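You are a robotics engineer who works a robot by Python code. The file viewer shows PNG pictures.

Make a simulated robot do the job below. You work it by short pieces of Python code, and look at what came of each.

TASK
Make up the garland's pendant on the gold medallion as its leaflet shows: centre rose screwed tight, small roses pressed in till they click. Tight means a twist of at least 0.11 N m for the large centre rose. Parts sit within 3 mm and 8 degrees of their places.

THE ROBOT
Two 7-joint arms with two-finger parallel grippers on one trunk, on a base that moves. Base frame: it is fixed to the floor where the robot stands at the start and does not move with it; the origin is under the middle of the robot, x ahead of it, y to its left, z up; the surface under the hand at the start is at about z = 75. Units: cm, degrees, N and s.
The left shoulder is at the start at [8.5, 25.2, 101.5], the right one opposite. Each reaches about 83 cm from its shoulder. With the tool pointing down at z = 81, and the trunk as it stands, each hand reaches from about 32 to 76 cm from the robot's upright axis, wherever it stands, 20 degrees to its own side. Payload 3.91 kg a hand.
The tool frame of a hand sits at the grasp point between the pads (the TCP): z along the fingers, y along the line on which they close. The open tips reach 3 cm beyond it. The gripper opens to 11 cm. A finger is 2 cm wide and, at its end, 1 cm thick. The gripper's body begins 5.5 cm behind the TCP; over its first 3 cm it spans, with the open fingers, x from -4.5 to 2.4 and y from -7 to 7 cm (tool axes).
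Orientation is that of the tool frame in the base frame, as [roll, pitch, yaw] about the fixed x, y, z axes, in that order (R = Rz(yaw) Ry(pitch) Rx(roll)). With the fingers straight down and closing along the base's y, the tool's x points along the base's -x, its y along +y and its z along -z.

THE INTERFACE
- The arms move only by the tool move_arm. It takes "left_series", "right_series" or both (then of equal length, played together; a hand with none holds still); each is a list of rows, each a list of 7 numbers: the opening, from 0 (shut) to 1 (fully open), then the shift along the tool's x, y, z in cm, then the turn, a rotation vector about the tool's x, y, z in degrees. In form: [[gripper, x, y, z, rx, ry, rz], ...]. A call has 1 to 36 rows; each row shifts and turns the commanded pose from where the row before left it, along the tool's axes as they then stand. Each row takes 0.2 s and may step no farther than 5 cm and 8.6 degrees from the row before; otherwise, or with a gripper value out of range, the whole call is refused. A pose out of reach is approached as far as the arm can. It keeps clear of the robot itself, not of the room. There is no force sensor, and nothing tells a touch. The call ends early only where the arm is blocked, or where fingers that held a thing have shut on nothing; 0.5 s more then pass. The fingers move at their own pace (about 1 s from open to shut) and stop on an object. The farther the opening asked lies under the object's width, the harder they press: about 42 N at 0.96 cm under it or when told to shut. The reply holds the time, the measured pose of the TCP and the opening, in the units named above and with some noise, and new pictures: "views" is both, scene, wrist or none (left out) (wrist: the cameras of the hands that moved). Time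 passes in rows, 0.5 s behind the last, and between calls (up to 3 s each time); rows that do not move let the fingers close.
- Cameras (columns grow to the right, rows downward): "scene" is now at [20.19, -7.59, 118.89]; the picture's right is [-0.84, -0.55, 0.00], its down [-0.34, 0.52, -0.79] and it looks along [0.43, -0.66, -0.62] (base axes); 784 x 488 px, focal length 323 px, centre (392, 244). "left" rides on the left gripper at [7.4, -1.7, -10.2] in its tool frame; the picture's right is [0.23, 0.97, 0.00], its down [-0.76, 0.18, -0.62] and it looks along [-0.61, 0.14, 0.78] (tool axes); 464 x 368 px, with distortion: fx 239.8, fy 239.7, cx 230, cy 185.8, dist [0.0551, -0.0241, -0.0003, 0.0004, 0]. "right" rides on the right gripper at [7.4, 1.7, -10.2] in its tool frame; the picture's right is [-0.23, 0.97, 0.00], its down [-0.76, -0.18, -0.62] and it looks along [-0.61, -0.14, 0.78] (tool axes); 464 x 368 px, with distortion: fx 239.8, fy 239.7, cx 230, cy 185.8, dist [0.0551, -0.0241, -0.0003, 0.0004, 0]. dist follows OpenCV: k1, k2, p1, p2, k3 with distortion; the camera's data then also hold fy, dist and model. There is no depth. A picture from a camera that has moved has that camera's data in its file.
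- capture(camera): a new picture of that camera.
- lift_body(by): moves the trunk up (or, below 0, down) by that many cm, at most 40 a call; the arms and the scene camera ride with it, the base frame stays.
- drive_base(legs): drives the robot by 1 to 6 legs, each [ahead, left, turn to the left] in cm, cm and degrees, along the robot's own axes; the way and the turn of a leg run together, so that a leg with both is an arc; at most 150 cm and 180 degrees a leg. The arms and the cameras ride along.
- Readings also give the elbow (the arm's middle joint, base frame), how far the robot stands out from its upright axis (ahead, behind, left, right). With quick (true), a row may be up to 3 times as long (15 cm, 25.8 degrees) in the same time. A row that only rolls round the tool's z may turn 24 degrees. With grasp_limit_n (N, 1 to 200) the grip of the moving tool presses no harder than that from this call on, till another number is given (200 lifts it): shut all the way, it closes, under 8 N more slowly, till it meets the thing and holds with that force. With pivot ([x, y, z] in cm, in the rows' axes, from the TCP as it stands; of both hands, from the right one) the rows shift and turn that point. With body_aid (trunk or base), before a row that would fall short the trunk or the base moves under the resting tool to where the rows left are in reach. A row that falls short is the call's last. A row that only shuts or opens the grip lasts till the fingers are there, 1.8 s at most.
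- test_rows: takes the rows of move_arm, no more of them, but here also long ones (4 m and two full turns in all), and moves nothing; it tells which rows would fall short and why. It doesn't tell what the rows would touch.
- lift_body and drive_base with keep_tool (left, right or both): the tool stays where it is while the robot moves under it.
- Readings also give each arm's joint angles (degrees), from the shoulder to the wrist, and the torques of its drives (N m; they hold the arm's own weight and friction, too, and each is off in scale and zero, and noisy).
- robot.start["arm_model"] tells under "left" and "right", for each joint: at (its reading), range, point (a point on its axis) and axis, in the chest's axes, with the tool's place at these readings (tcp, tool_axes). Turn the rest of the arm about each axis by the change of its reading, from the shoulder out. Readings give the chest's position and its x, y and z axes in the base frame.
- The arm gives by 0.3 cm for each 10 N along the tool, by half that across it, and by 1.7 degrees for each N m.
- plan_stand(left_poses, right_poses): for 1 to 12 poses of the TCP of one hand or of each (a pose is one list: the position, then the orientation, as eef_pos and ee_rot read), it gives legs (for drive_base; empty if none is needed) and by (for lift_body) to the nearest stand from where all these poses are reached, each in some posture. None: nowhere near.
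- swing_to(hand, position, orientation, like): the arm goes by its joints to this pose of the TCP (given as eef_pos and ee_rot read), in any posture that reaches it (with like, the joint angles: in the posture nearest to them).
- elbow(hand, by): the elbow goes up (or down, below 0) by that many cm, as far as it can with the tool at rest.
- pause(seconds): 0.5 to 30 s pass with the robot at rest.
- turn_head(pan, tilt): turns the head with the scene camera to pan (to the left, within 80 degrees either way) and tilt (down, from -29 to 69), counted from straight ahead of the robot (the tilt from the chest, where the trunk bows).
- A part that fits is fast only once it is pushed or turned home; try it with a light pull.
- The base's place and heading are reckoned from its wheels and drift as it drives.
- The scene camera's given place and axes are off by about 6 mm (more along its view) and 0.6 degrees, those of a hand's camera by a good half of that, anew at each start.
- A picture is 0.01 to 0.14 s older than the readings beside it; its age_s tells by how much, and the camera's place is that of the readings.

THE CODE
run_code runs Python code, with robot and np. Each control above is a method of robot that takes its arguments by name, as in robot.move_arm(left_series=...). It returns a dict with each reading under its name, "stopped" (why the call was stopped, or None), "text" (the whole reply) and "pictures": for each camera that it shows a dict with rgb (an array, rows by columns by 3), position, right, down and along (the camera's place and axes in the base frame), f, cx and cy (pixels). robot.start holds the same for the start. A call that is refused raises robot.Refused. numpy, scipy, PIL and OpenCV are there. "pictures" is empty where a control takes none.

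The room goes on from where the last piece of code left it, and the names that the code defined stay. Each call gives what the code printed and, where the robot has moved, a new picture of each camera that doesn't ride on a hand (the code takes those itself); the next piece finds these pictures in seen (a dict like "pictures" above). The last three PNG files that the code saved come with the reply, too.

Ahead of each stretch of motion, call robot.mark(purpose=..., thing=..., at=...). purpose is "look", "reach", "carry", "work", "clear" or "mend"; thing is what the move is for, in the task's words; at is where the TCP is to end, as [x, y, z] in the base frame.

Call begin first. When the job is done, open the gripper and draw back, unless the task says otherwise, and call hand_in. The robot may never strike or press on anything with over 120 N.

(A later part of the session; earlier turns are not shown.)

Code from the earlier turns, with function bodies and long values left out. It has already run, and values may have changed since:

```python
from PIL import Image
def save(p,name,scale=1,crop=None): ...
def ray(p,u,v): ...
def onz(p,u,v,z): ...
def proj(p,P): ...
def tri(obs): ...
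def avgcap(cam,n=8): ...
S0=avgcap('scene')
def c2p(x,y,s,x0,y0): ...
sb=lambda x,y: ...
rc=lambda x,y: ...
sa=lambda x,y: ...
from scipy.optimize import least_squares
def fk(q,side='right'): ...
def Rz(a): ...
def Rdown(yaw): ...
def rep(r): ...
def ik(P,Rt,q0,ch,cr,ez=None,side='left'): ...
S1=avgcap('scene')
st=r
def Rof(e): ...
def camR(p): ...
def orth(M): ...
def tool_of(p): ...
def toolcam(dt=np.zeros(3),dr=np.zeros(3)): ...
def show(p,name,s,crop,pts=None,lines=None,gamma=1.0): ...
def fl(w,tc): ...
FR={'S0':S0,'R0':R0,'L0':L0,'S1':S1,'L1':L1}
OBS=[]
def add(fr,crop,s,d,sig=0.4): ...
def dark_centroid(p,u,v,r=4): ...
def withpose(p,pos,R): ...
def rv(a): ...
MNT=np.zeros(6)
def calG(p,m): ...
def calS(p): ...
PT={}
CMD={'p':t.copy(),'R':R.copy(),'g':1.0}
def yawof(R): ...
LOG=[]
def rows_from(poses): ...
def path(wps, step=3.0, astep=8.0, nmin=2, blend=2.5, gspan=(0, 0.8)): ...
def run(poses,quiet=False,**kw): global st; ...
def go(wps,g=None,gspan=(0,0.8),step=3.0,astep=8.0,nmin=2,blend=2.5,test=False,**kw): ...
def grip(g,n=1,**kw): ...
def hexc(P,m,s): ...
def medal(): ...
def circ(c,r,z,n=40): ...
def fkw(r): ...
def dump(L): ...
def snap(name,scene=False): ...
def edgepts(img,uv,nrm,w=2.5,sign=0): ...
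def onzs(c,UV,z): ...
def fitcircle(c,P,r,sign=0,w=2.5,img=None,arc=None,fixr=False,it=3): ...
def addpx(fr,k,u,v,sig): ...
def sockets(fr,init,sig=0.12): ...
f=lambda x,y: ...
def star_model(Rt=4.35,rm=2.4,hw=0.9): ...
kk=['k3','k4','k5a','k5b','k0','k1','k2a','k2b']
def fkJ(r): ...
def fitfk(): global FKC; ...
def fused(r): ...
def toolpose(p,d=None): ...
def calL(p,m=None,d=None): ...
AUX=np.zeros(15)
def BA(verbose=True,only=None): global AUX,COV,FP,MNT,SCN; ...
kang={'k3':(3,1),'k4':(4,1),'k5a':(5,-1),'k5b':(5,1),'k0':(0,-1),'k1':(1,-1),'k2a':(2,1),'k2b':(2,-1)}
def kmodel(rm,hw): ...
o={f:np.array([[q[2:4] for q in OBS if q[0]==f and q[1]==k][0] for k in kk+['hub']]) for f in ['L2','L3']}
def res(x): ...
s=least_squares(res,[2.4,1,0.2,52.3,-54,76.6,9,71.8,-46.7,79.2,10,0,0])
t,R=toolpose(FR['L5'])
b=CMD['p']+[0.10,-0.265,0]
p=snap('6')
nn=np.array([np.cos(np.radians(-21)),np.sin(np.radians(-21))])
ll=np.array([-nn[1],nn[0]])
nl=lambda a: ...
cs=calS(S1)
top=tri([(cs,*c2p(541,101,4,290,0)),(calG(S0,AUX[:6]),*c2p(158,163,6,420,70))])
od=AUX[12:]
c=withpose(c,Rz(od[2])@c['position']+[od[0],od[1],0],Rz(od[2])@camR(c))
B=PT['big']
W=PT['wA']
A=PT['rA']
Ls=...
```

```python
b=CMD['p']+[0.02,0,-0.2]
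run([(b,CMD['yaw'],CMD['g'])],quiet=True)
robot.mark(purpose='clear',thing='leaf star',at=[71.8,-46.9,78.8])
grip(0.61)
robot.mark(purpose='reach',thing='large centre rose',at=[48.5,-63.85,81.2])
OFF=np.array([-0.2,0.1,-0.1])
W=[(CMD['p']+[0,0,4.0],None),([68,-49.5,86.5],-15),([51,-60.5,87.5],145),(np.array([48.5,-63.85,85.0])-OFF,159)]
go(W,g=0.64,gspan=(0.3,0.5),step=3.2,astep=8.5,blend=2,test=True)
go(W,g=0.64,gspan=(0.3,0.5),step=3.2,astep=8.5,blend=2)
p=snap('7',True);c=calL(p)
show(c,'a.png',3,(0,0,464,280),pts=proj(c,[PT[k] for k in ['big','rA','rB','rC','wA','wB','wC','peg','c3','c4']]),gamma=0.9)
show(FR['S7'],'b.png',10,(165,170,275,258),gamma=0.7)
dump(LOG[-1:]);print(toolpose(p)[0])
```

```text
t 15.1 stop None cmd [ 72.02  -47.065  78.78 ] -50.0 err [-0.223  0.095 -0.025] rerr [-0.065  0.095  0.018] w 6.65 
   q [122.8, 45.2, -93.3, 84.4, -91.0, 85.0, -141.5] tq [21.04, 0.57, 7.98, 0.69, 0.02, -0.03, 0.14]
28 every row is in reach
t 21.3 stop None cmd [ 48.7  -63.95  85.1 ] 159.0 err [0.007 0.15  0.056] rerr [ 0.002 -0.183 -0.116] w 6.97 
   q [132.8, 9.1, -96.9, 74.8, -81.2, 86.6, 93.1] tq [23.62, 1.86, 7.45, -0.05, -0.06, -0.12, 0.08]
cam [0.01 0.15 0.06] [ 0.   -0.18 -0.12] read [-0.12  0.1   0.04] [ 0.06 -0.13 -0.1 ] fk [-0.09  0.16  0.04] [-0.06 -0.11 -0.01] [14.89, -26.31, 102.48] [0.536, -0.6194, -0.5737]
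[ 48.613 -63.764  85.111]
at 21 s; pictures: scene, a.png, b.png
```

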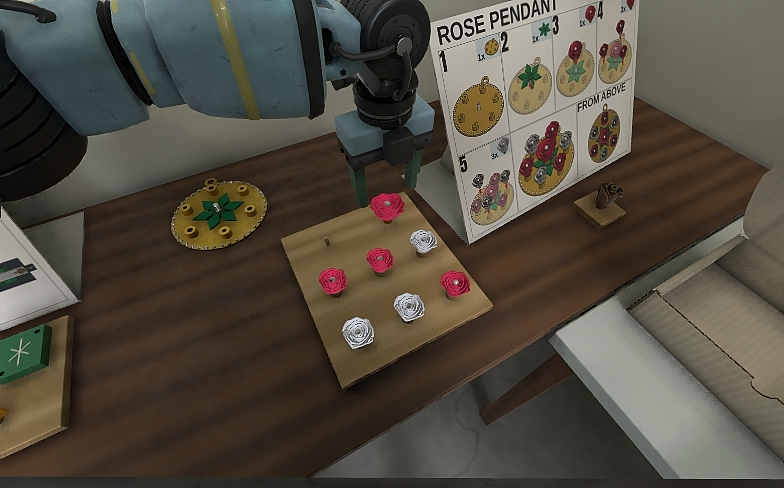

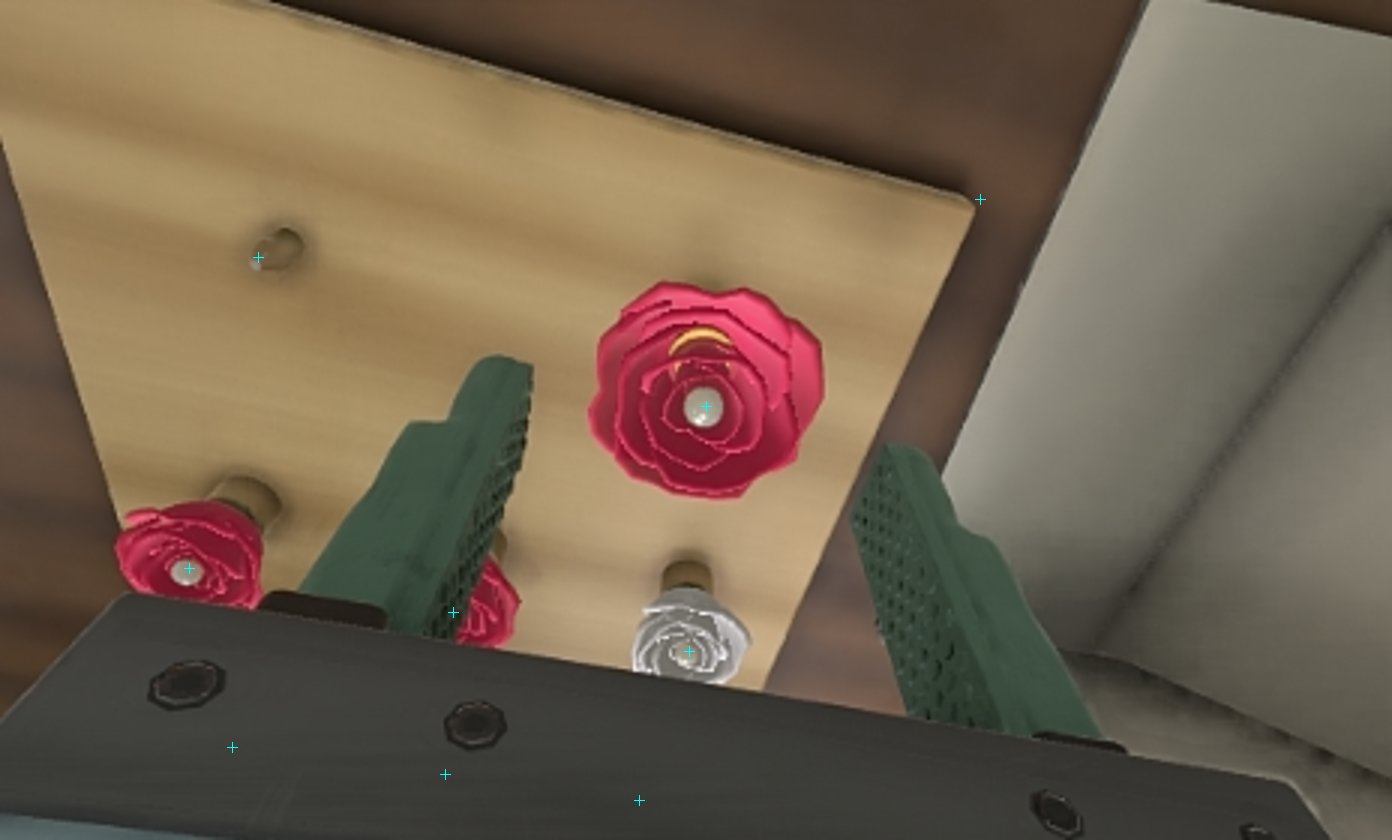

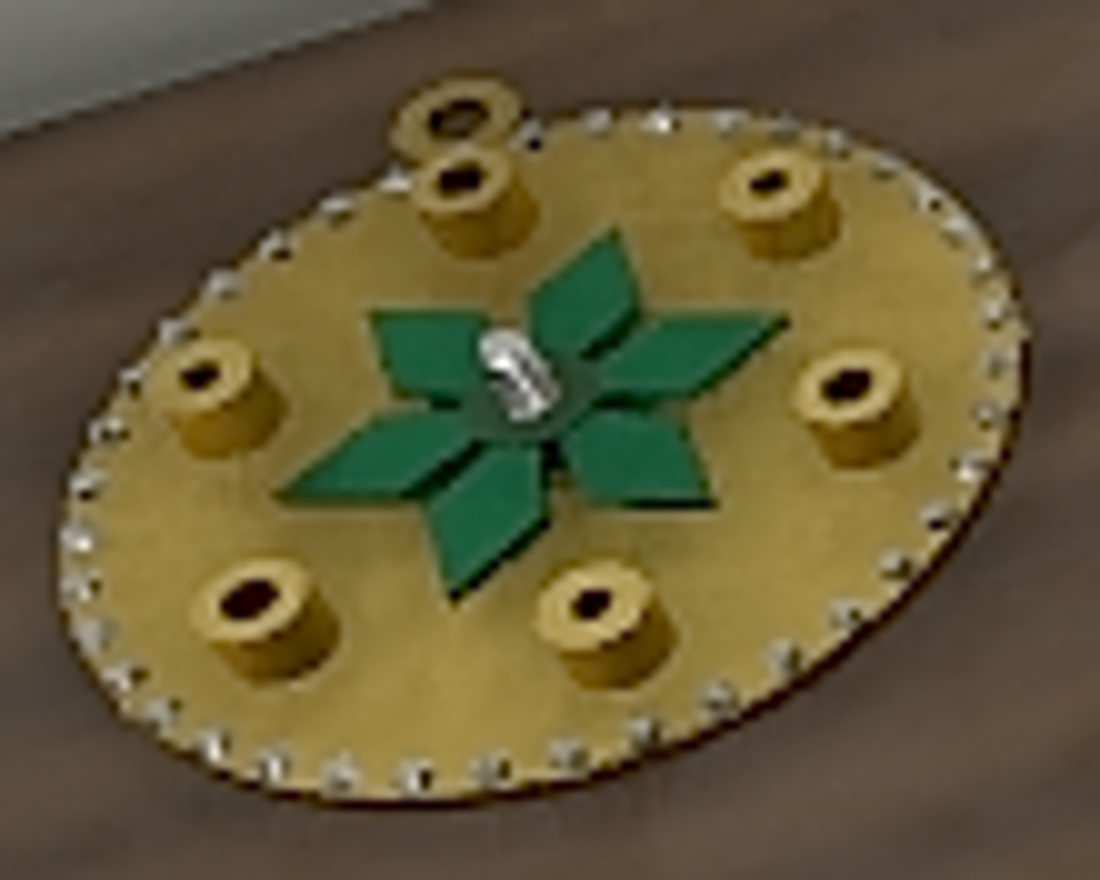

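```python
def fitpearl(c,uv,P,rad=0.4,sign=-1,w=2.0,fixr=False):
    dist=np.linalg.norm(P-c['position']);a=np.linspace(0,2*np.pi,48,endpoint=False)
    img=np.asarray(c['rgb'],float);img=img@[0.299,0.587,0.114] if sign else img
    for k in range(3):
        o,d=ray(c,*uv);C=o+d*dist;e1=np.cross(d,[0,0,1.]);e1/=np.linalg.norm(e1);e2=np.cross(d,e1)
        U=proj(c,C+rad*(np.cos(a)[:,None]*e1+np.sin(a)[:,None]*e2));n=U-proj(c,C);n/=np.linalg.norm(n,axis=1)[:,None]
        e,g=edgepts(img,U,n,w if k==0 else 1.2,sign)
        D=np.array([ray(c,*q)[1] for q in e]);X=np.stack([D@e1,D@e2],1)/(D@d)[:,None]*dist;r0=rad
        s=least_squares(lambda x:np.r_[np.linalg.norm(X-x[:2],axis=1)-x[2],(x[2]-r0)*(30 if fixr else 1e-3)],[0,0,rad],loss='cauchy',f_scale=0.015)
        uv=proj(c,C+s.x[0]*e1+s.x[1]*e2)[0];rad=s.x[2]
    ring=proj(c,C+s.x[0]*e1+s.x[1]*e2+rad*(np.cos(a)[:,None]*e1+np.sin(a)[:,None]*e2))
    return uv,rad,np.median(np.abs(s.fun)),ring
def pearls(items,name='a.png',sig=0.2):
    ims=[]
    for fr,k in items:
        c=calL(FR[fr]);old=[o for o in OBS if o[0]==fr and o[1]==k]
        uv=np.array(old[0][2:4]) if old else proj(c,PT[k])[0]
        uv,rad,e,ring=fitpearl(c,uv,PT[k],0.43 if k=='big' else 0.35,sign=0 if k[0]=='w' else -1,fixr=k[0]=='w')
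        addpx(fr,k,*uv,sig*(2 if k[0]=='w' else 1));print(fr,k,uv,uv-proj(c,PT[k])[0],round(rad,3),round(e,3))
        u,v=int(uv[0]),int(uv[1]);ims.append(show(c,None,10,(u-16,v-16,u+16,v+16),pts=[uv],lines=[ring]))
    im=Image.new('RGB',(320*min(4,len(ims)),320*((len(ims)+3)//4)))
    for i,q in enumerate(ims): im.paste(q,(320*(i%4),320*(i//4)))
    im.save(name)
pearls([('L7','big'),('L7','rB'),('L7','wA'),('L2','rA'),('L2','wA'),('L1','big'),('L1','rB'),('L1','rA')])
show(FR['L7'],'b.png',10,(185,85,285,175),gamma=0.8)
show(FR['L7'],'c.png',20,(72,65,112,100),gamma=0.8)
```

```text
L7 big [234.089 135.27 ] [-1.238  0.256] 0.444 0.007
L7 rB [ 61.946 190.363] [-0.855  1.099] 0.346 0.007
L7 wA [229.739 218.598] [0.353 1.816] 0.35 0.037
L2 rA [116.433   9.663] [-0.279  0.045] 0.346 0.005
L2 wA [22.257 46.638] [0.401 0.16 ] 0.35 0.01
L1 big [232.476 151.58 ] [0.136 0.624] 0.399 0.016
L1 rB [299.593  84.555] [0.338 0.261] 0.294 0.017
L1 rA [253.502  97.153] [0.023 0.5  ] 0.318 0.025
at 21 s; pictures: a.png, b.png, c.png
```

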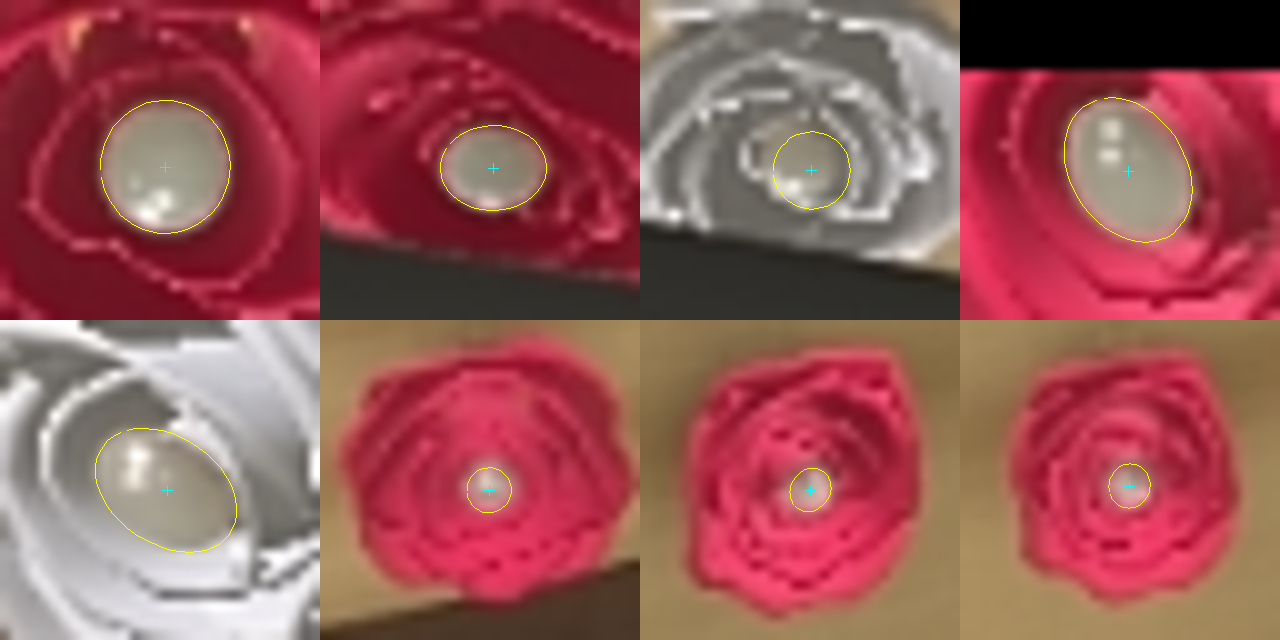

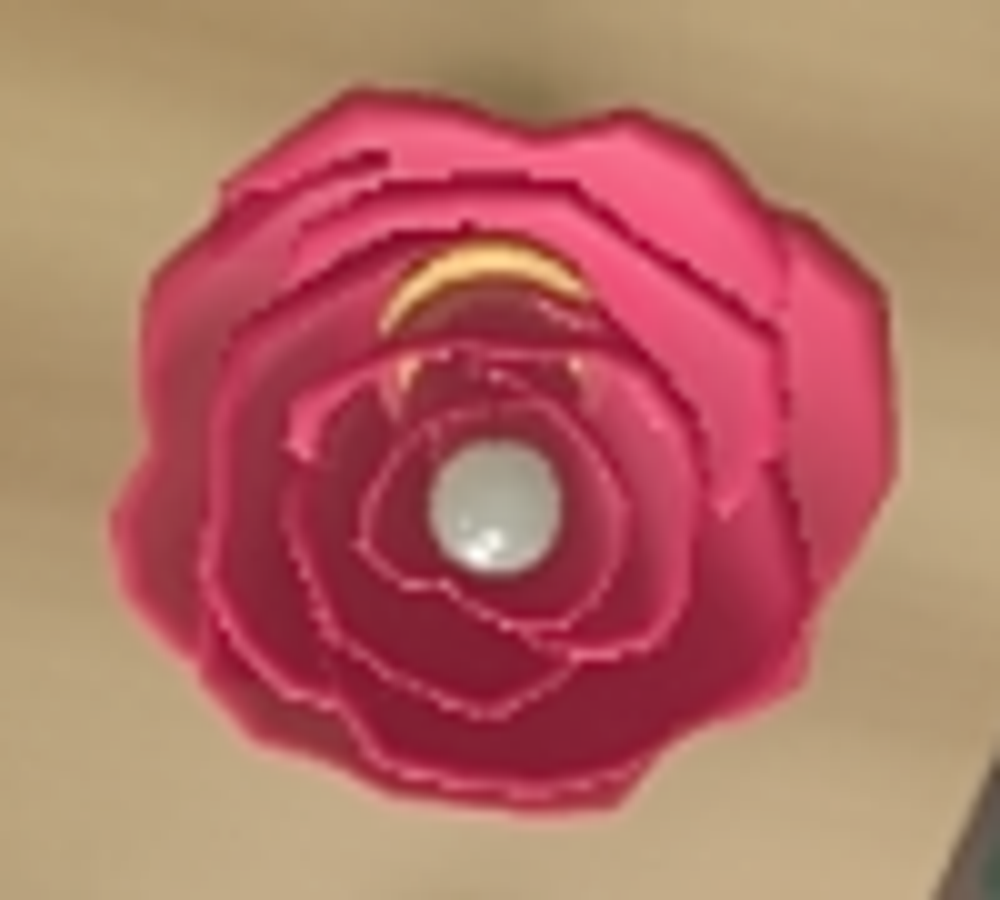

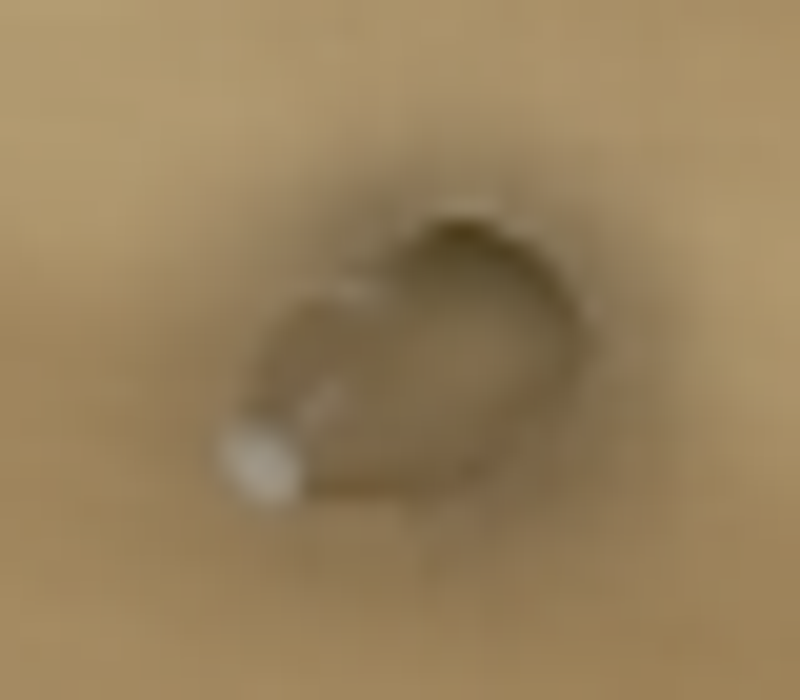

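```python
add('L7',(229-16,218-16),10,{'wA':(797-640,160)},0.6)
add('L7',(72,65),20,{'peg':(262,467)},0.3)
OBS[:]=[(o[0],o[1],o[2],o[3],0.35) if (o[0]=='L1' and o[1] in('big','rA','rB')) else o for o in OBS]
BA(only=['big','stud','rA','rB','rC','wA','wB','wC','c3','peg']);print(medal())
t,R=toolpose(FR['L7']);print(t,PT['big']-t)
```

```text
S0 rms 0.24  []
R0 rms 0.28  []
S1 rms 0.25  []
L1 rms 0.25 [ 0.02  0.01 -0.01  0.01 -0.02  0.02] []
L0 rms 0.03 [-0. -0. -0.  0.  0. -0.] []
L2 rms 0.2 [-0.03  0.    0.   -0.01  0.02 -0.02] []
L3 rms 0.14 [-0.01  0.01 -0.    0.   -0.   -0.  ] []
L5 rms 0.05 [-0.01 -0.01 -0.02 -0.    0.02  0.01] []
L6 rms 0.04 [ 0.03  0.01  0.01  0.   -0.01  0.01] []
L7 rms 0.04 [-0.   -0.02  0.01 -0.   -0.   -0.02] []
fing [0.07  0.964] [[0.1, 0.3], [-0.1, 0.1], [-0.1, 0.1], [0.1, -0.3], [0.1, 0.4], [-0.2, 0.2], [-0.3, 0.6], [-0.3, -0.7], [0.1, -0.5], [-0.1, -0.1]]
cost 45.5 mount [-0.232 -0.215  0.195  0.191  0.116 -0.2  ] +- [0.04  0.024 0.064 0.06  0.074 0.082]
scene [-0.204  0.223  0.021 -0.017 -0.311  0.087] odo [ 0.343 -0.124  0.089]
big [ 48.522 -63.846  80.03 ] [0.03 0.03 0.07]
rA [ 42.746 -55.728  79.679] [0.03 0.03 0.07]
rB [ 45.256 -49.211  79.68 ] [0.04 0.04 0.07]
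rC [ 32.76  -59.395  79.683] [0.05 0.06 0.07]
wB [ 35.243 -52.873  79.686] [0.04 0.05 0.07]
wC [ 37.745 -46.337  79.683] [0.05 0.05 0.07]
c3 [ 58.829 -49.908  75.963] [0.06 0.03 0.09]
wA [ 40.234 -62.275  79.655] [0.04 0.04 0.07]
peg [ 52.273 -54.043  77.902] [0.03 0.03 0.06]
stud [ 71.811 -46.913  77.3  ] [0.05 0.04 0.08]
(array([ 71.811, -46.912,  76.441]), np.float64(5.501242389938952), np.float64(-20.38368440330907))
[ 48.639 -63.831  85.124] [-0.118 -0.015 -5.094]
at 21 s; pictures: none, as the robot has not moved
```

```python
go([(CMD['p']+[-0.10,0.01,-3.85],None)],step=1.6)
p=snap('8',True);print(toolpose(p)[0])
c=calL(p);uv,rad,e,_=fitpearl(c,proj(c,PT['big'])[0],PT['big'],0.44,w=3);X=onz(c,*uv,PT['big'][2]);t,R=toolpose(p);print(uv,rad,e,'pearl in tool',R.T@(X-t))
show(c,'a.png',6,(140,90,330,240),gamma=0.8)
if np.linalg.norm((X-t)[:2])<0.15:
    grip(0.25,grasp_limit_n=18)
    p=snap('9',True);c=calL(p);uv,rad,e,_=fitpearl(c,uv,PT['big'],0.44,w=3);X=onz(c,*uv,PT['big'][2]);t,R=toolpose(p);print(uv,rad,e,'pearl in tool',R.T@(X-t))
    show(c,'b.png',6,(140,90,330,240),gamma=0.8)
```

```text
t 22.6 stop None cmd [ 48.6  -63.94  81.25] 159.0 err [-0.021  0.176 -0.055] rerr [ 0.032 -0.192 -0.122] w 6.97 
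   q [129.4, 8.7, -98.7, 74.9, -83.8, 83.5, 93.5] tq [23.25, 0.3, 7.44, -0.19, -0.1, -0.07, 0.12]
[ 48.465 -63.858  81.194]
[232.768 164.659] 0.44984954798458543 0.00565008963000152 pearl in tool [ 0.039 -0.101  1.165]
t 24.0 stop None cmd [ 48.6  -63.94  81.25] 159.0 err [-0.039  0.175 -0.046] rerr [ 0.019 -0.205 -0.124] w 5.2 
   q [129.4, 8.7, -98.7, 74.9, -83.8, 83.5, 93.5] tq [23.11, 0.89, 7.34, -0.21, -0.04, -0.02, 0.14]
[234.306 164.707] 0.4485952503514865 0.005439833664472038 pearl in tool [ 0.052 -0.016  1.17 ]
at 24 s; pictures: scene, a.png, b.png
```

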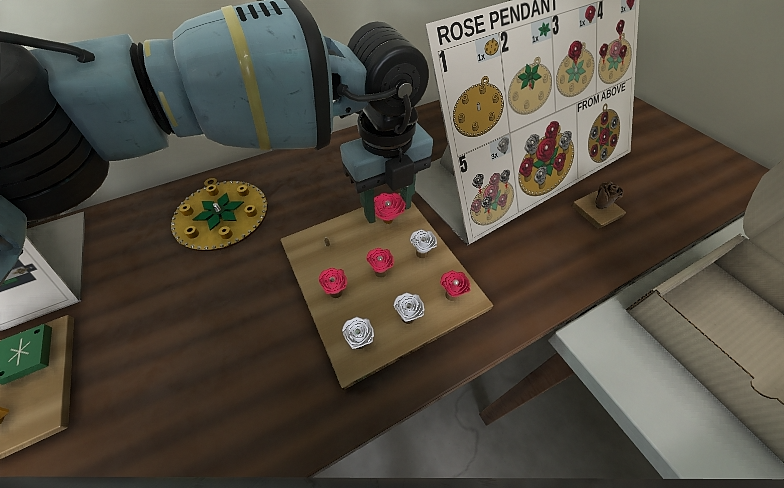

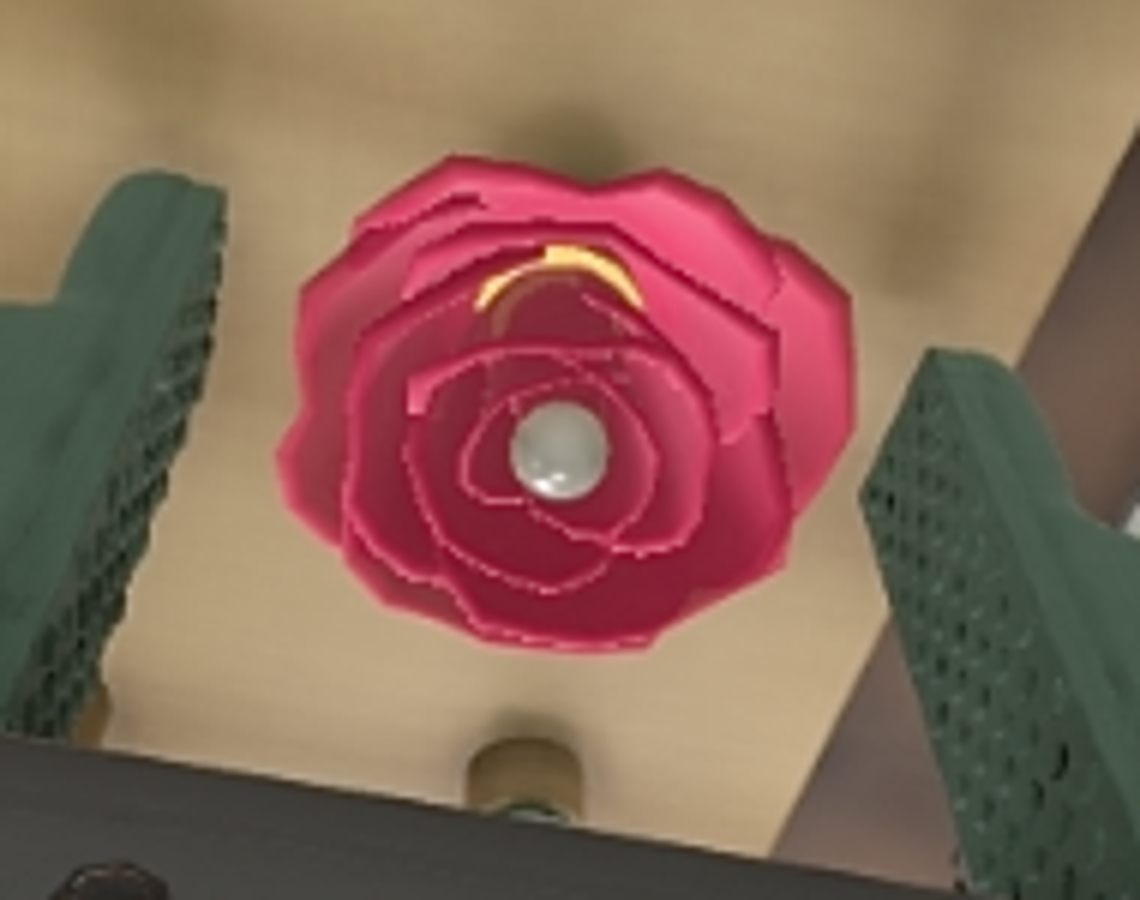

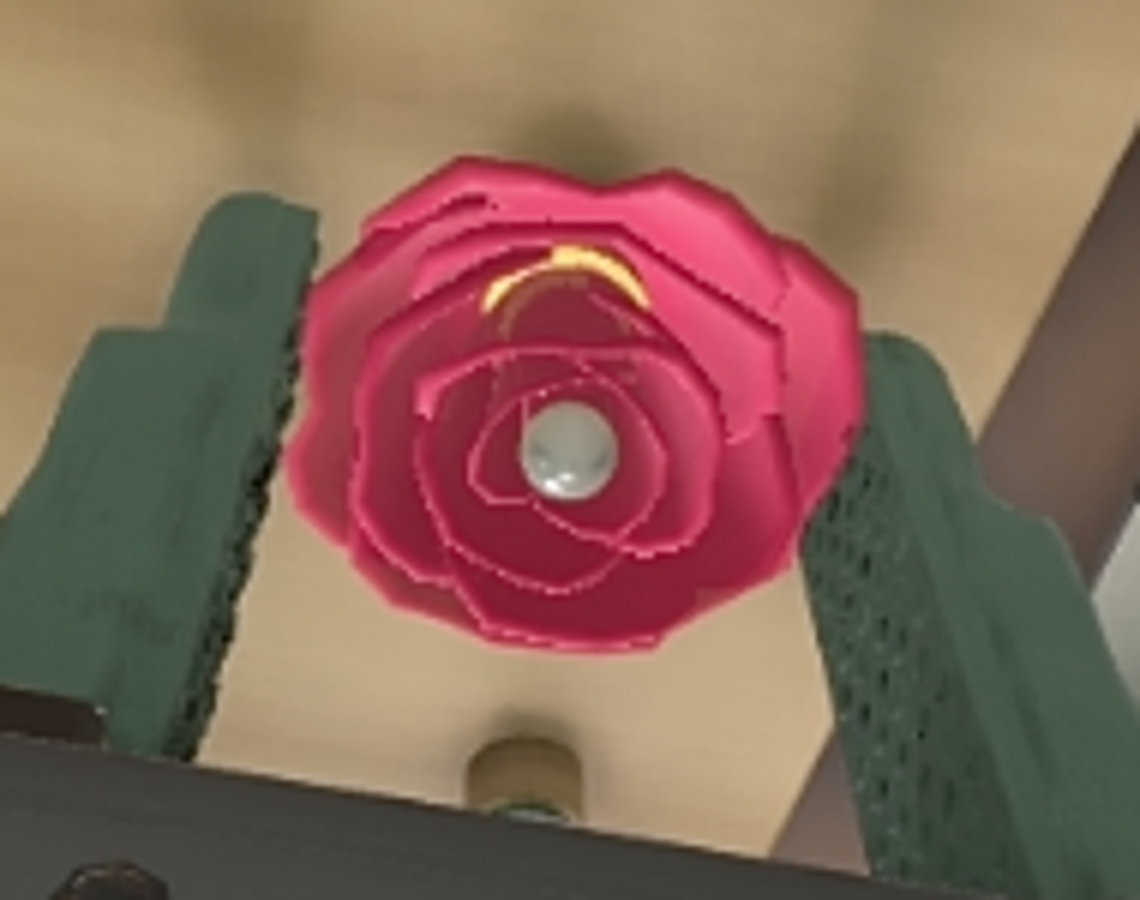

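```python
MC=medal()[0]
robot.mark(purpose='carry',thing='large centre rose onto the stud',at=[MC[0],MC[1],82.2])
OFF=np.array([-0.18,0.16,-0.1])
tg=np.array([MC[0],MC[1],83.15])-OFF
W=[(CMD['p']+[0,0,4.0],None),([70,-48.2,85.3],248),(tg,252)]
go(W,step=2.8,astep=8.5,blend=1.6)
p=snap('10',True);c=calL(p)
show(c,'a.png',4,(60,0,400,260),pts=proj(c,[PT[k] for k in ['s1','s2','s3','s4','s5','s6','stud']]),gamma=0.9)
show(FR['S10'],'b.png',9,(150,150,280,260),gamma=0.7)
show(c,'c.png',6,(140,90,330,240),gamma=0.8)
dump(LOG[-1:]);print(toolpose(p)[0])
def inhand(p,zt,k='big',uv=None):
    c=toolcam(MNT[:3],MNT[3:]);c['rgb']=p['rgb'];P=np.array([0,0,zt])
    uv,rad,e,_=fitpearl(c,proj(c,P)[0] if uv is None else uv,P,0.448 if k=='big' else 0.348,w=3,sign=0 if k[0]=='w' else -1,fixr=k[0]=='w')
    X=onz(c,*uv,zt);print('pearl px',uv,'rad',round(rad,3),'e',round(e,3),'in tool',X);return X
inhand(p,1.17)
```

```text
t 27.4 stop None cmd [ 71.991 -47.072  83.25 ] 252.0 err [-0.085  0.216 -0.033] rerr [ 0.035  0.097 -0.055] w 5.2 
   q [134.0, 44.5, -103.0, 84.2, -82.9, 84.1, 159.8] tq [21.31, -0.8, 7.76, 0.08, -0.1, -0.07, 0.11]
cam [-0.08  0.22 -0.03] [ 0.04  0.1  -0.06] read [-0.   -0.06 -0.21] [0.03 0.1  0.  ] fk [ 0.   -0.04 -0.12] [-0.02 -0.03  0.06] [14.88, -26.45, 102.64] [0.5365, -0.6201, -0.5724]
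[ 71.937 -47.052  83.096]
pearl px [234.231 164.906] rad 0.46 e 0.016 in tool [ 0.038 -0.017  1.17 ]
at 27 s; pictures: scene, a.png, b.png, c.png
```

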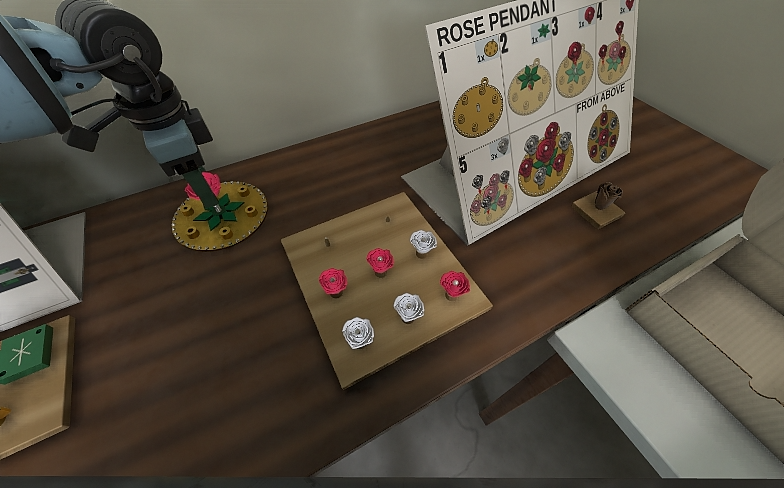

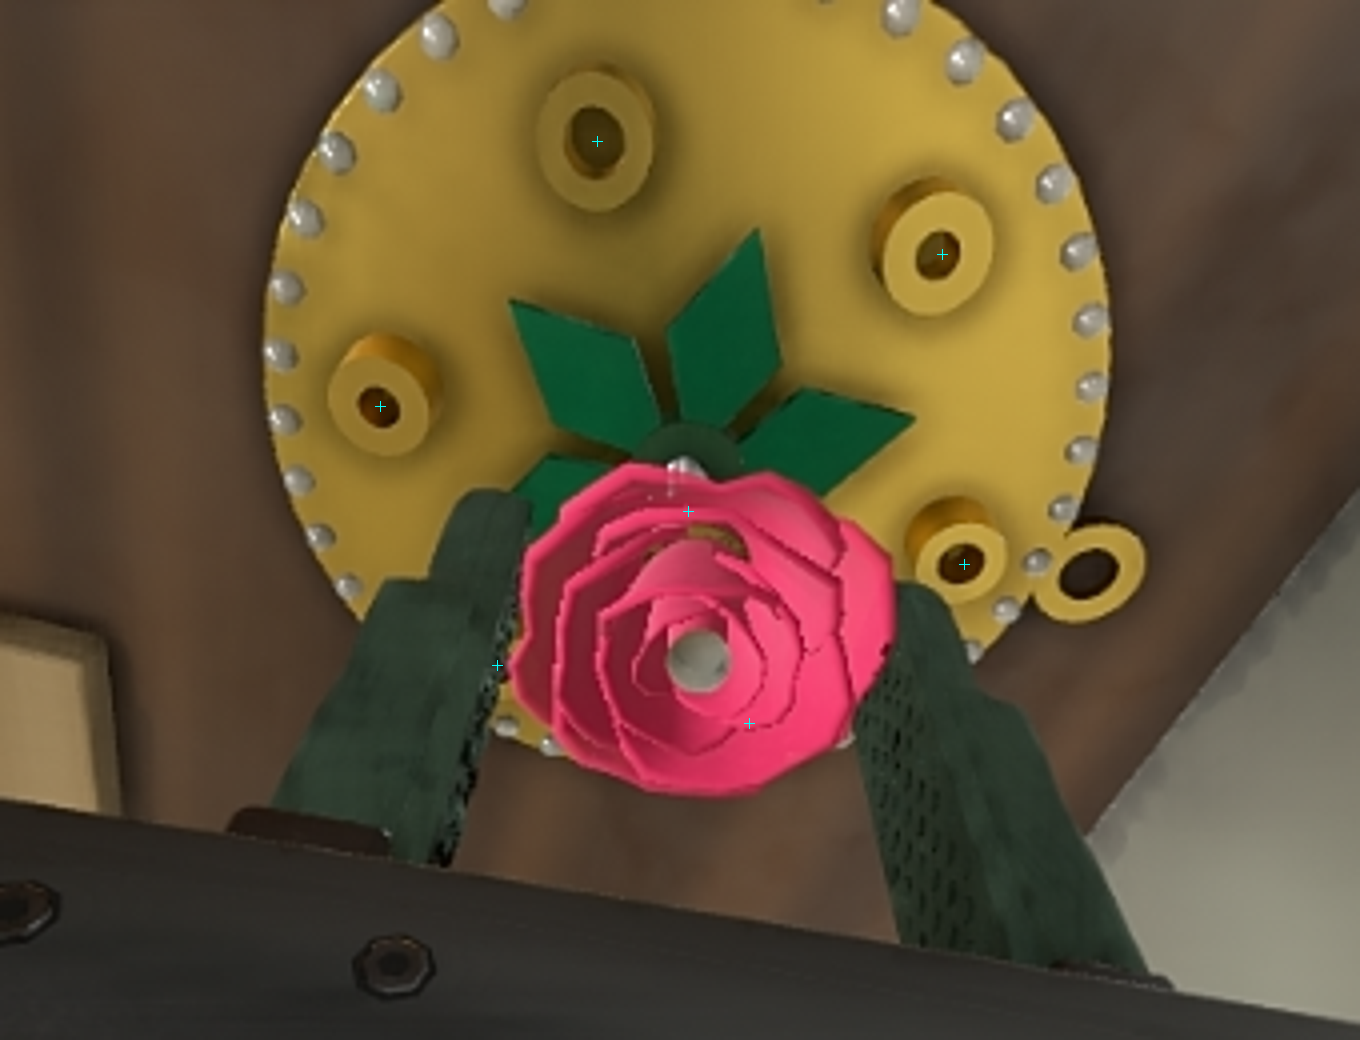

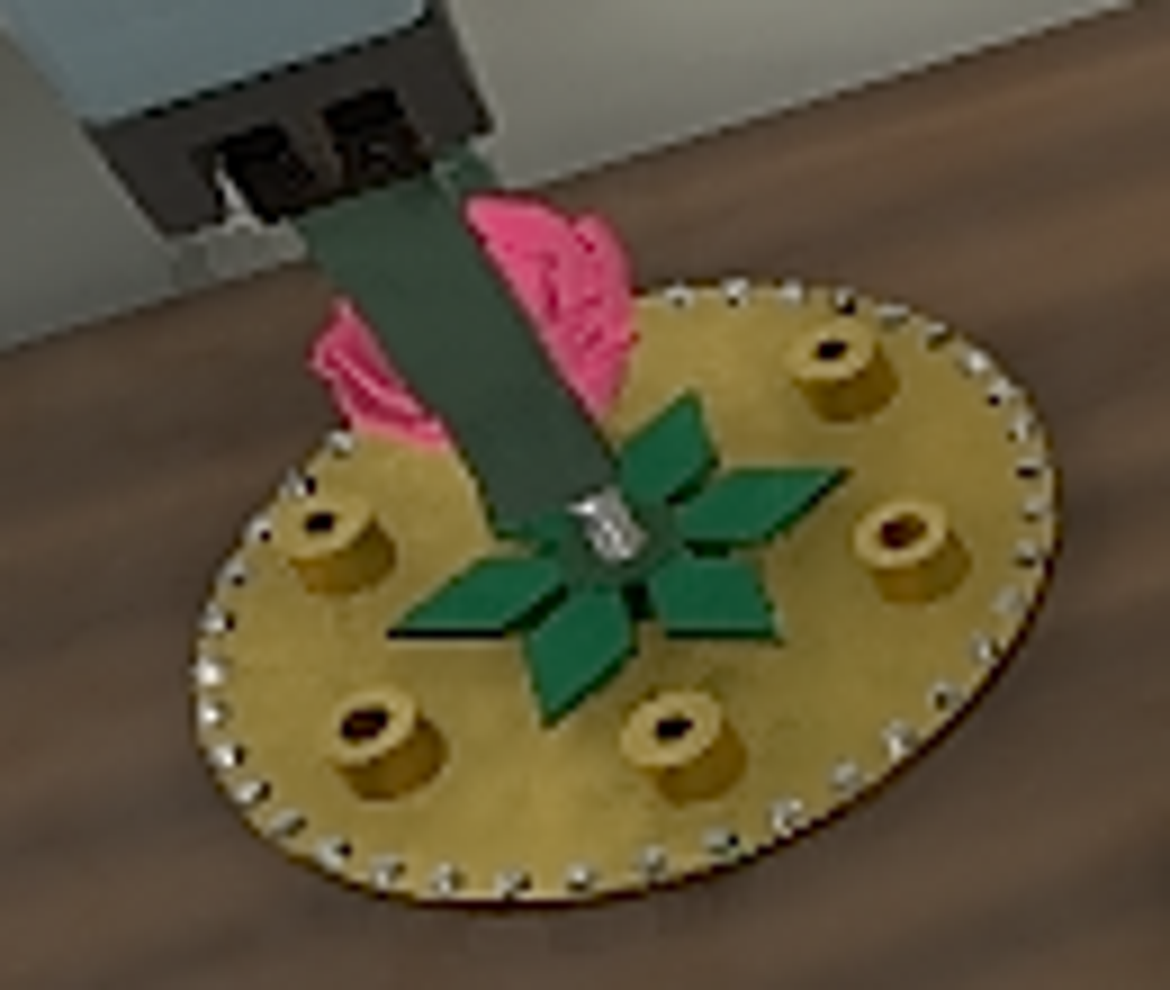

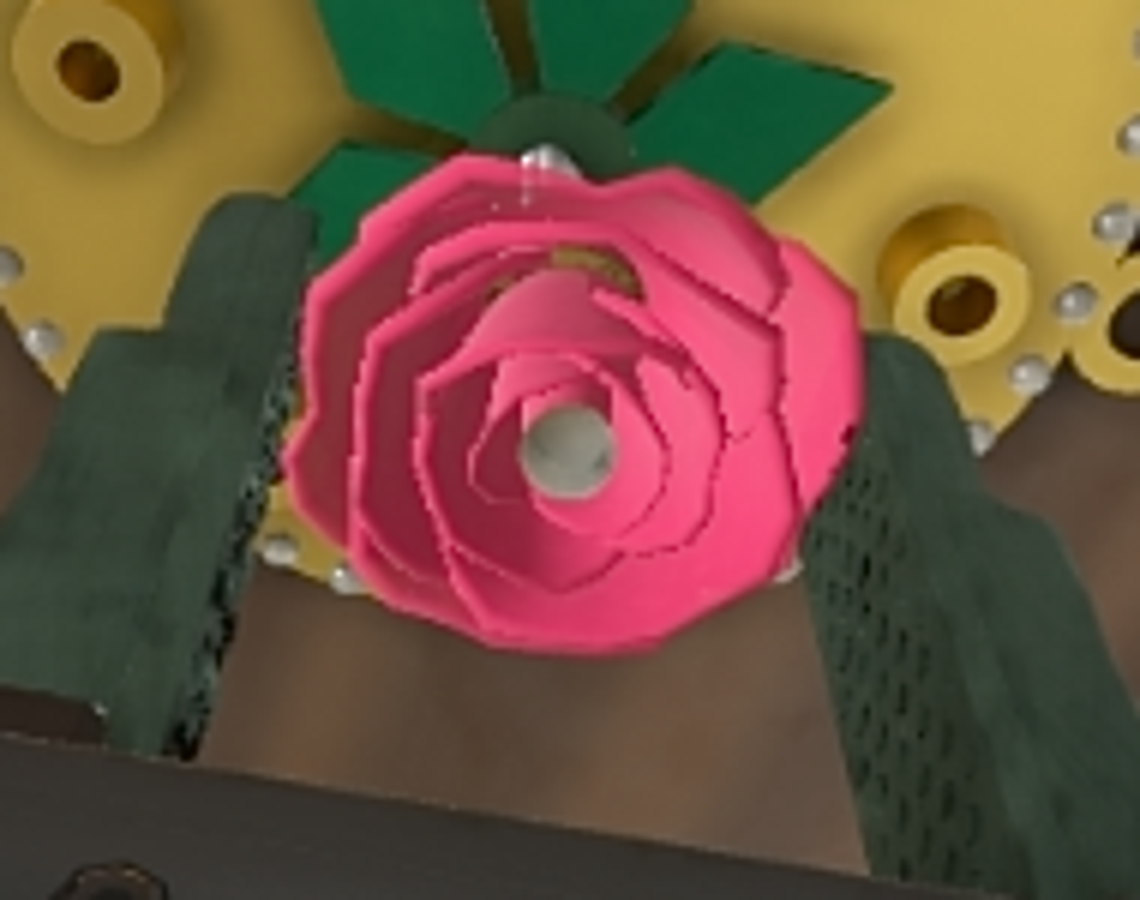

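```python
def fused(r):
    p,R,_,_=fkw(r);p=p+fkJ(r)@FKC
    p=0.8*p+0.1*r['tcp']+0.1*np.array(r['left_eef_pos'])
    return p,orth(0.6*R+0.2*rv(r['rerr'])@r['cmd']['R']+0.2*Rof(r['left_ee_rot']))
def fitfk():
    global FKC
    L=LOG+[FR['L1']['r']]
    A=np.vstack([fkJ(r) for r in L]);b=np.concatenate([0.5*r['tcp']+0.5*np.array(r['left_eef_pos'])-fkw(r)[0] for r in L])
    FKC=np.linalg.solve(A.T@A/0.08**2+np.eye(24)/0.06**2,A.T@b/0.08**2)
sockets('L10',{k:None for k in ['s1','s4','s5','s6','loop']})
addpx('L8','big',232.768,164.659,0.2)
BA(only=['big','stud']);print(medal());MC=medal()[0]
t,R=toolpose(FR['L10']);X=inhand(FR['L9'],1.17);nut=t+R@[X[0],X[1],5.24];print(t,'nut',nut,'delta',PT['stud']-nut)
for f in FR:
    if f[0]=='L' and 'd' in FR[f] and 'r' in FR[f]:
        r=FR[f]['r'];t=toolpose(FR[f])[0];print(f,'true-cmd',t-r['cmd']['p'],'true-fk',t-fkw(r)[0],'true-cam',t-r['tcp'],'true-read',t-r['left_eef_pos'])
```

```text
L10 s1 [ 76.89  -48.811  76.442] 0.44 0.007 299.73 140.55
L10 s4 [ 66.613 -45.01   76.441] 0.348 0.006 154.3 101.44
L10 s5 [ 70.833 -41.51   76.442] 0.446 0.005 208.05 35.5
L10 s6 [ 75.971 -43.411  76.441] 0.346 0.006 293.96 63.53
L10 loop [ 79.746 -49.821  75.45 ] 0.577 0.009 331.6 143.22
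S0 rms 0.24  []
R0 rms 0.28  []
S1 rms 0.25  []
L1 rms 0.25 [ 0.06  0.02 -0.02  0.02 -0.03  0.02] []
L0 rms 0.02 [-0. -0. -0. -0.  0. -0.] []
L2 rms 0.22 [-0.03  0.02 -0.01 -0.01  0.04 -0.02] []
L3 rms 0.15 [-0.01  0.02 -0.01  0.   -0.   -0.  ] []
L5 rms 0.06 [-0.02 -0.02 -0.02 -0.01  0.    0.03] []
L6 rms 0.05 [ 0.02  0.01 -0.    0.   -0.    0.02] []
L7 rms 0.06 [-0.02 -0.01  0.01 -0.01  0.   -0.01] []
L10 rms 0.03 [ 0.02  0.01  0.04 -0.   -0.01 -0.03] []
L8 rms 0.05 [-0.01 -0.05  0.01 -0.    0.   -0.  ] []
fing [0.066 0.964] [[-0.2, 0.3], [-0.3, 0.1], [-0.3, 0.2], [-0.0, -0.3], [-0.1, 0.4], [-0.4, 0.2], [-0.4, 0.6], [-0.5, -0.7], [-0.1, -0.5], [-0.3, -0.1]]
cost 52.4 mount [-0.237 -0.208  0.207  0.18   0.119 -0.214] +- [0.035 0.022 0.057 0.056 0.069 0.078]
scene [-0.162  0.231  0.027 -0.013 -0.28   0.082] odo [ 0.354 -0.148  0.071]
big [ 48.542 -63.819  80.028] [0.03 0.03 0.06]
stud [ 71.796 -46.898  77.309] [0.03 0.03 0.07]
(array([ 71.796, -46.896,  76.454]), np.float64(5.487521562899278), np.float64(-20.353380152510674))
pearl px [234.313 164.704] rad 0.449 e 0.006 in tool [ 0.055 -0.007  1.17 ]
[ 71.969 -47.021  83.137] nut [ 71.978 -46.966  77.897] delta [-0.182  0.069 -0.588]
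L1 true-cmd [-0.09  -0.031 -0.014] true-fk [ 0.043  0.048 -0.067] true-cam [-0.09  -0.031 -0.014] true-read [-0.075  0.045 -0.023]
L2 true-cmd [-0.038  0.086 -0.131] true-fk [-0.127  0.068 -0.075] true-cam [-0.009 -0.057  0.052] true-read [ 0.042 -0.024  0.049]
L3 true-cmd [-0.239  0.085 -0.049] true-fk [-0.099  0.042 -0.07 ] true-cam [-0.013 -0.02   0.06 ] true-read [-0.034  0.115  0.071]
L5 true-cmd [-0.24   0.205 -0.171] true-fk [-0.118  0.014 -0.036] true-cam [-0.059 -0.034 -0.157] true-read [-0.06  -0.045 -0.061]
L6 true-cmd [-0.243  0.107 -0.035] true-fk [-0.076  0.05  -0.057] true-cam [-0.011 -0.023  0.012] true-read [-0.033 -0.038  0.075]
L7 true-cmd [-0.037  0.154  0.022] true-fk [ 0.051 -0.001 -0.021] true-cam [-0.045  0.004 -0.034] true-read [ 0.083  0.054 -0.018]
L8 true-cmd [-0.123  0.052 -0.045] true-fk [ 0.072 -0.022 -0.028] true-cam [-0.102 -0.124  0.01 ] true-read [-0.013  0.012 -0.035]
L10 true-cmd [-0.022  0.051 -0.113] true-fk [-0.025  0.09   0.011] true-cam [ 0.063 -0.164 -0.08 ] true-read [-0.021  0.109  0.097]
at 27 s; pictures: none, as the robot has not moved
```

```python
def wrench(r,ref):
    p,R,pts,ax=fkw(r);J=np.cross(ax,(p-pts)/100)
    d=np.array(r['left_joint torques'])-np.array(ref);sg=np.array([0.4,0.7,0.25,0.4,0.08,0.08,0.03])
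    F=np.linalg.lstsq(J/sg[:,None],-d/sg,rcond=None)[0]
    return F.round(1),round(d[6],3)
def pnp(fr,keys=None,verbose=True):
    # true tool pose from the visible sockets
    p=FR[fr];p.pop('d',None);c=calL(p);t,R=toolpose(p);U=[];X=[];used=[]
    for k in keys or ['s1','s2','s3','s4','s5','s6','loop']:
        uv=proj(c,PT[k])[0];q=R.T@(PT[k]-t)
        if not(10<uv[0]<454 and 12<uv[1]<225) or (keys is None and q[0]<-1.5 and abs(q[1])<5): continue
        r0=0.575 if k=='loop' else 0.445 if int(k[1])%2 else 0.346
        P,r,e=fitcircle(c,PT[k],r0,sign=1,w=4,it=4)
        if abs(r-r0)<0.025 and e<0.014: U.append(proj(c,P)[0]);X.append(PT[k]);used.append(k)
    if not U: print('no sockets');return t
    U=np.array(U);X=np.array(X)
    s=least_squares(lambda d:np.r_[(proj(calL(p,d=d),X)-U).ravel()/0.1,d[:3]/0.06,d[3:]/0.06],np.zeros(6))
    p['d']=s.x;t=toolpose(p)[0]
    if verbose: print('pnp',used,'d',s.x.round(2),'res',np.abs(s.fun[:-6]).max().round(1)/10,'tool',t,'true-cmd',t-p['r']['cmd']['p'])
    return t
REF=np.array(FR['L10']['r']['left_joint torques'])
b=CMD['p']+[-0.18,0.07,0]
go([(b+[0,0,-0.25],None),(b+[0,0,-1.05],None)],step=0.35,blend=0.15)
p=snap('11');t=pnp('11');X=inhand(p,1.17);print('nut',t+toolpose(p)[1]@[X[0],X[1],5.24]-PT['stud'],wrench(st,REF))
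show(p,'a.png',4,(60,0,400,260),gamma=0.9)
```

```text
t 28.6 stop None cmd [ 71.811 -47.002  82.2  ] 252.0 err [-0.104  0.164 -0.032] rerr [ 0.084 -0.104 -0.019] w 5.2 
   q [133.1, 44.7, -103.2, 85.1, -83.7, 83.1, 160.4] tq [20.47, -0.75, 7.82, 0.15, 0.28, -0.06, 0.09]
Traceback (most recent call last):
  File "code31", line 25, in <module>
    p=snap('11');t=pnp('11');X=inhand(p,1.17);print('nut',t+toolpose(p)[1]@[X[0],X[1],5.24]-PT['stud'],wrench(st,REF))
                   ~~~^^^^^^
  File "code31", line 9, in pnp
    p=FR[fr];p.pop('d',None);c=calL(p);t,R=toolpose(p);U=[];X=[];used=[]
      ~~^^^^
KeyError: '11'
at 29 s; pictures: scene
```

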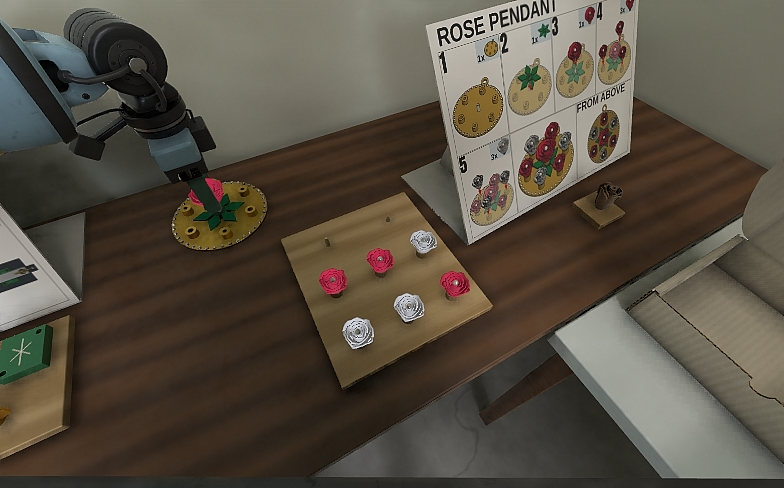

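```python
p=FR['L11'];t=pnp('L11');X=inhand(p,1.17);print('nut',t+toolpose(p)[1]@[X[0],X[1],5.24]-PT['stud'],wrench(st,REF))
show(p,'a.png',4,(60,0,400,260),gamma=0.9);dump(LOG[-2:])
```

```text
pnp ['s1', 's4', 's5', 's6', 'loop'] d [ 0.05  0.05  0.01 -0.    0.02  0.03] res 0.08 tool [ 71.725 -46.893  82.113] true-cmd [-0.086  0.11  -0.087]
pearl px [234.161 165.002] rad 0.455 e 0.016 in tool [ 0.034 -0.011  1.17 ]
nut [-0.062  0.042 -0.436] (array([ 1.8, -0. ,  0.6]), np.float64(-0.02))
cam [-0.08  0.22 -0.03] [ 0.04  0.1  -0.06] read [-0.   -0.06 -0.21] [0.03 0.1  0.  ] fk [ 0.   -0.04 -0.12] [-0.02 -0.03  0.06] [14.88, -26.45, 102.64] [0.5365, -0.6201, -0.5724]
cam [-0.1   0.16 -0.03] [ 0.08 -0.1  -0.02] read [-0.07  0.02 -0.04] [ 0.1  -0.03  0.  ] fk [-0.1  -0.02 -0.07] [-0.03 -0.16 -0.09] [14.89, -26.45, 102.64] [0.5365, -0.62, -0.5725]
at 29 s; pictures: a.png
```

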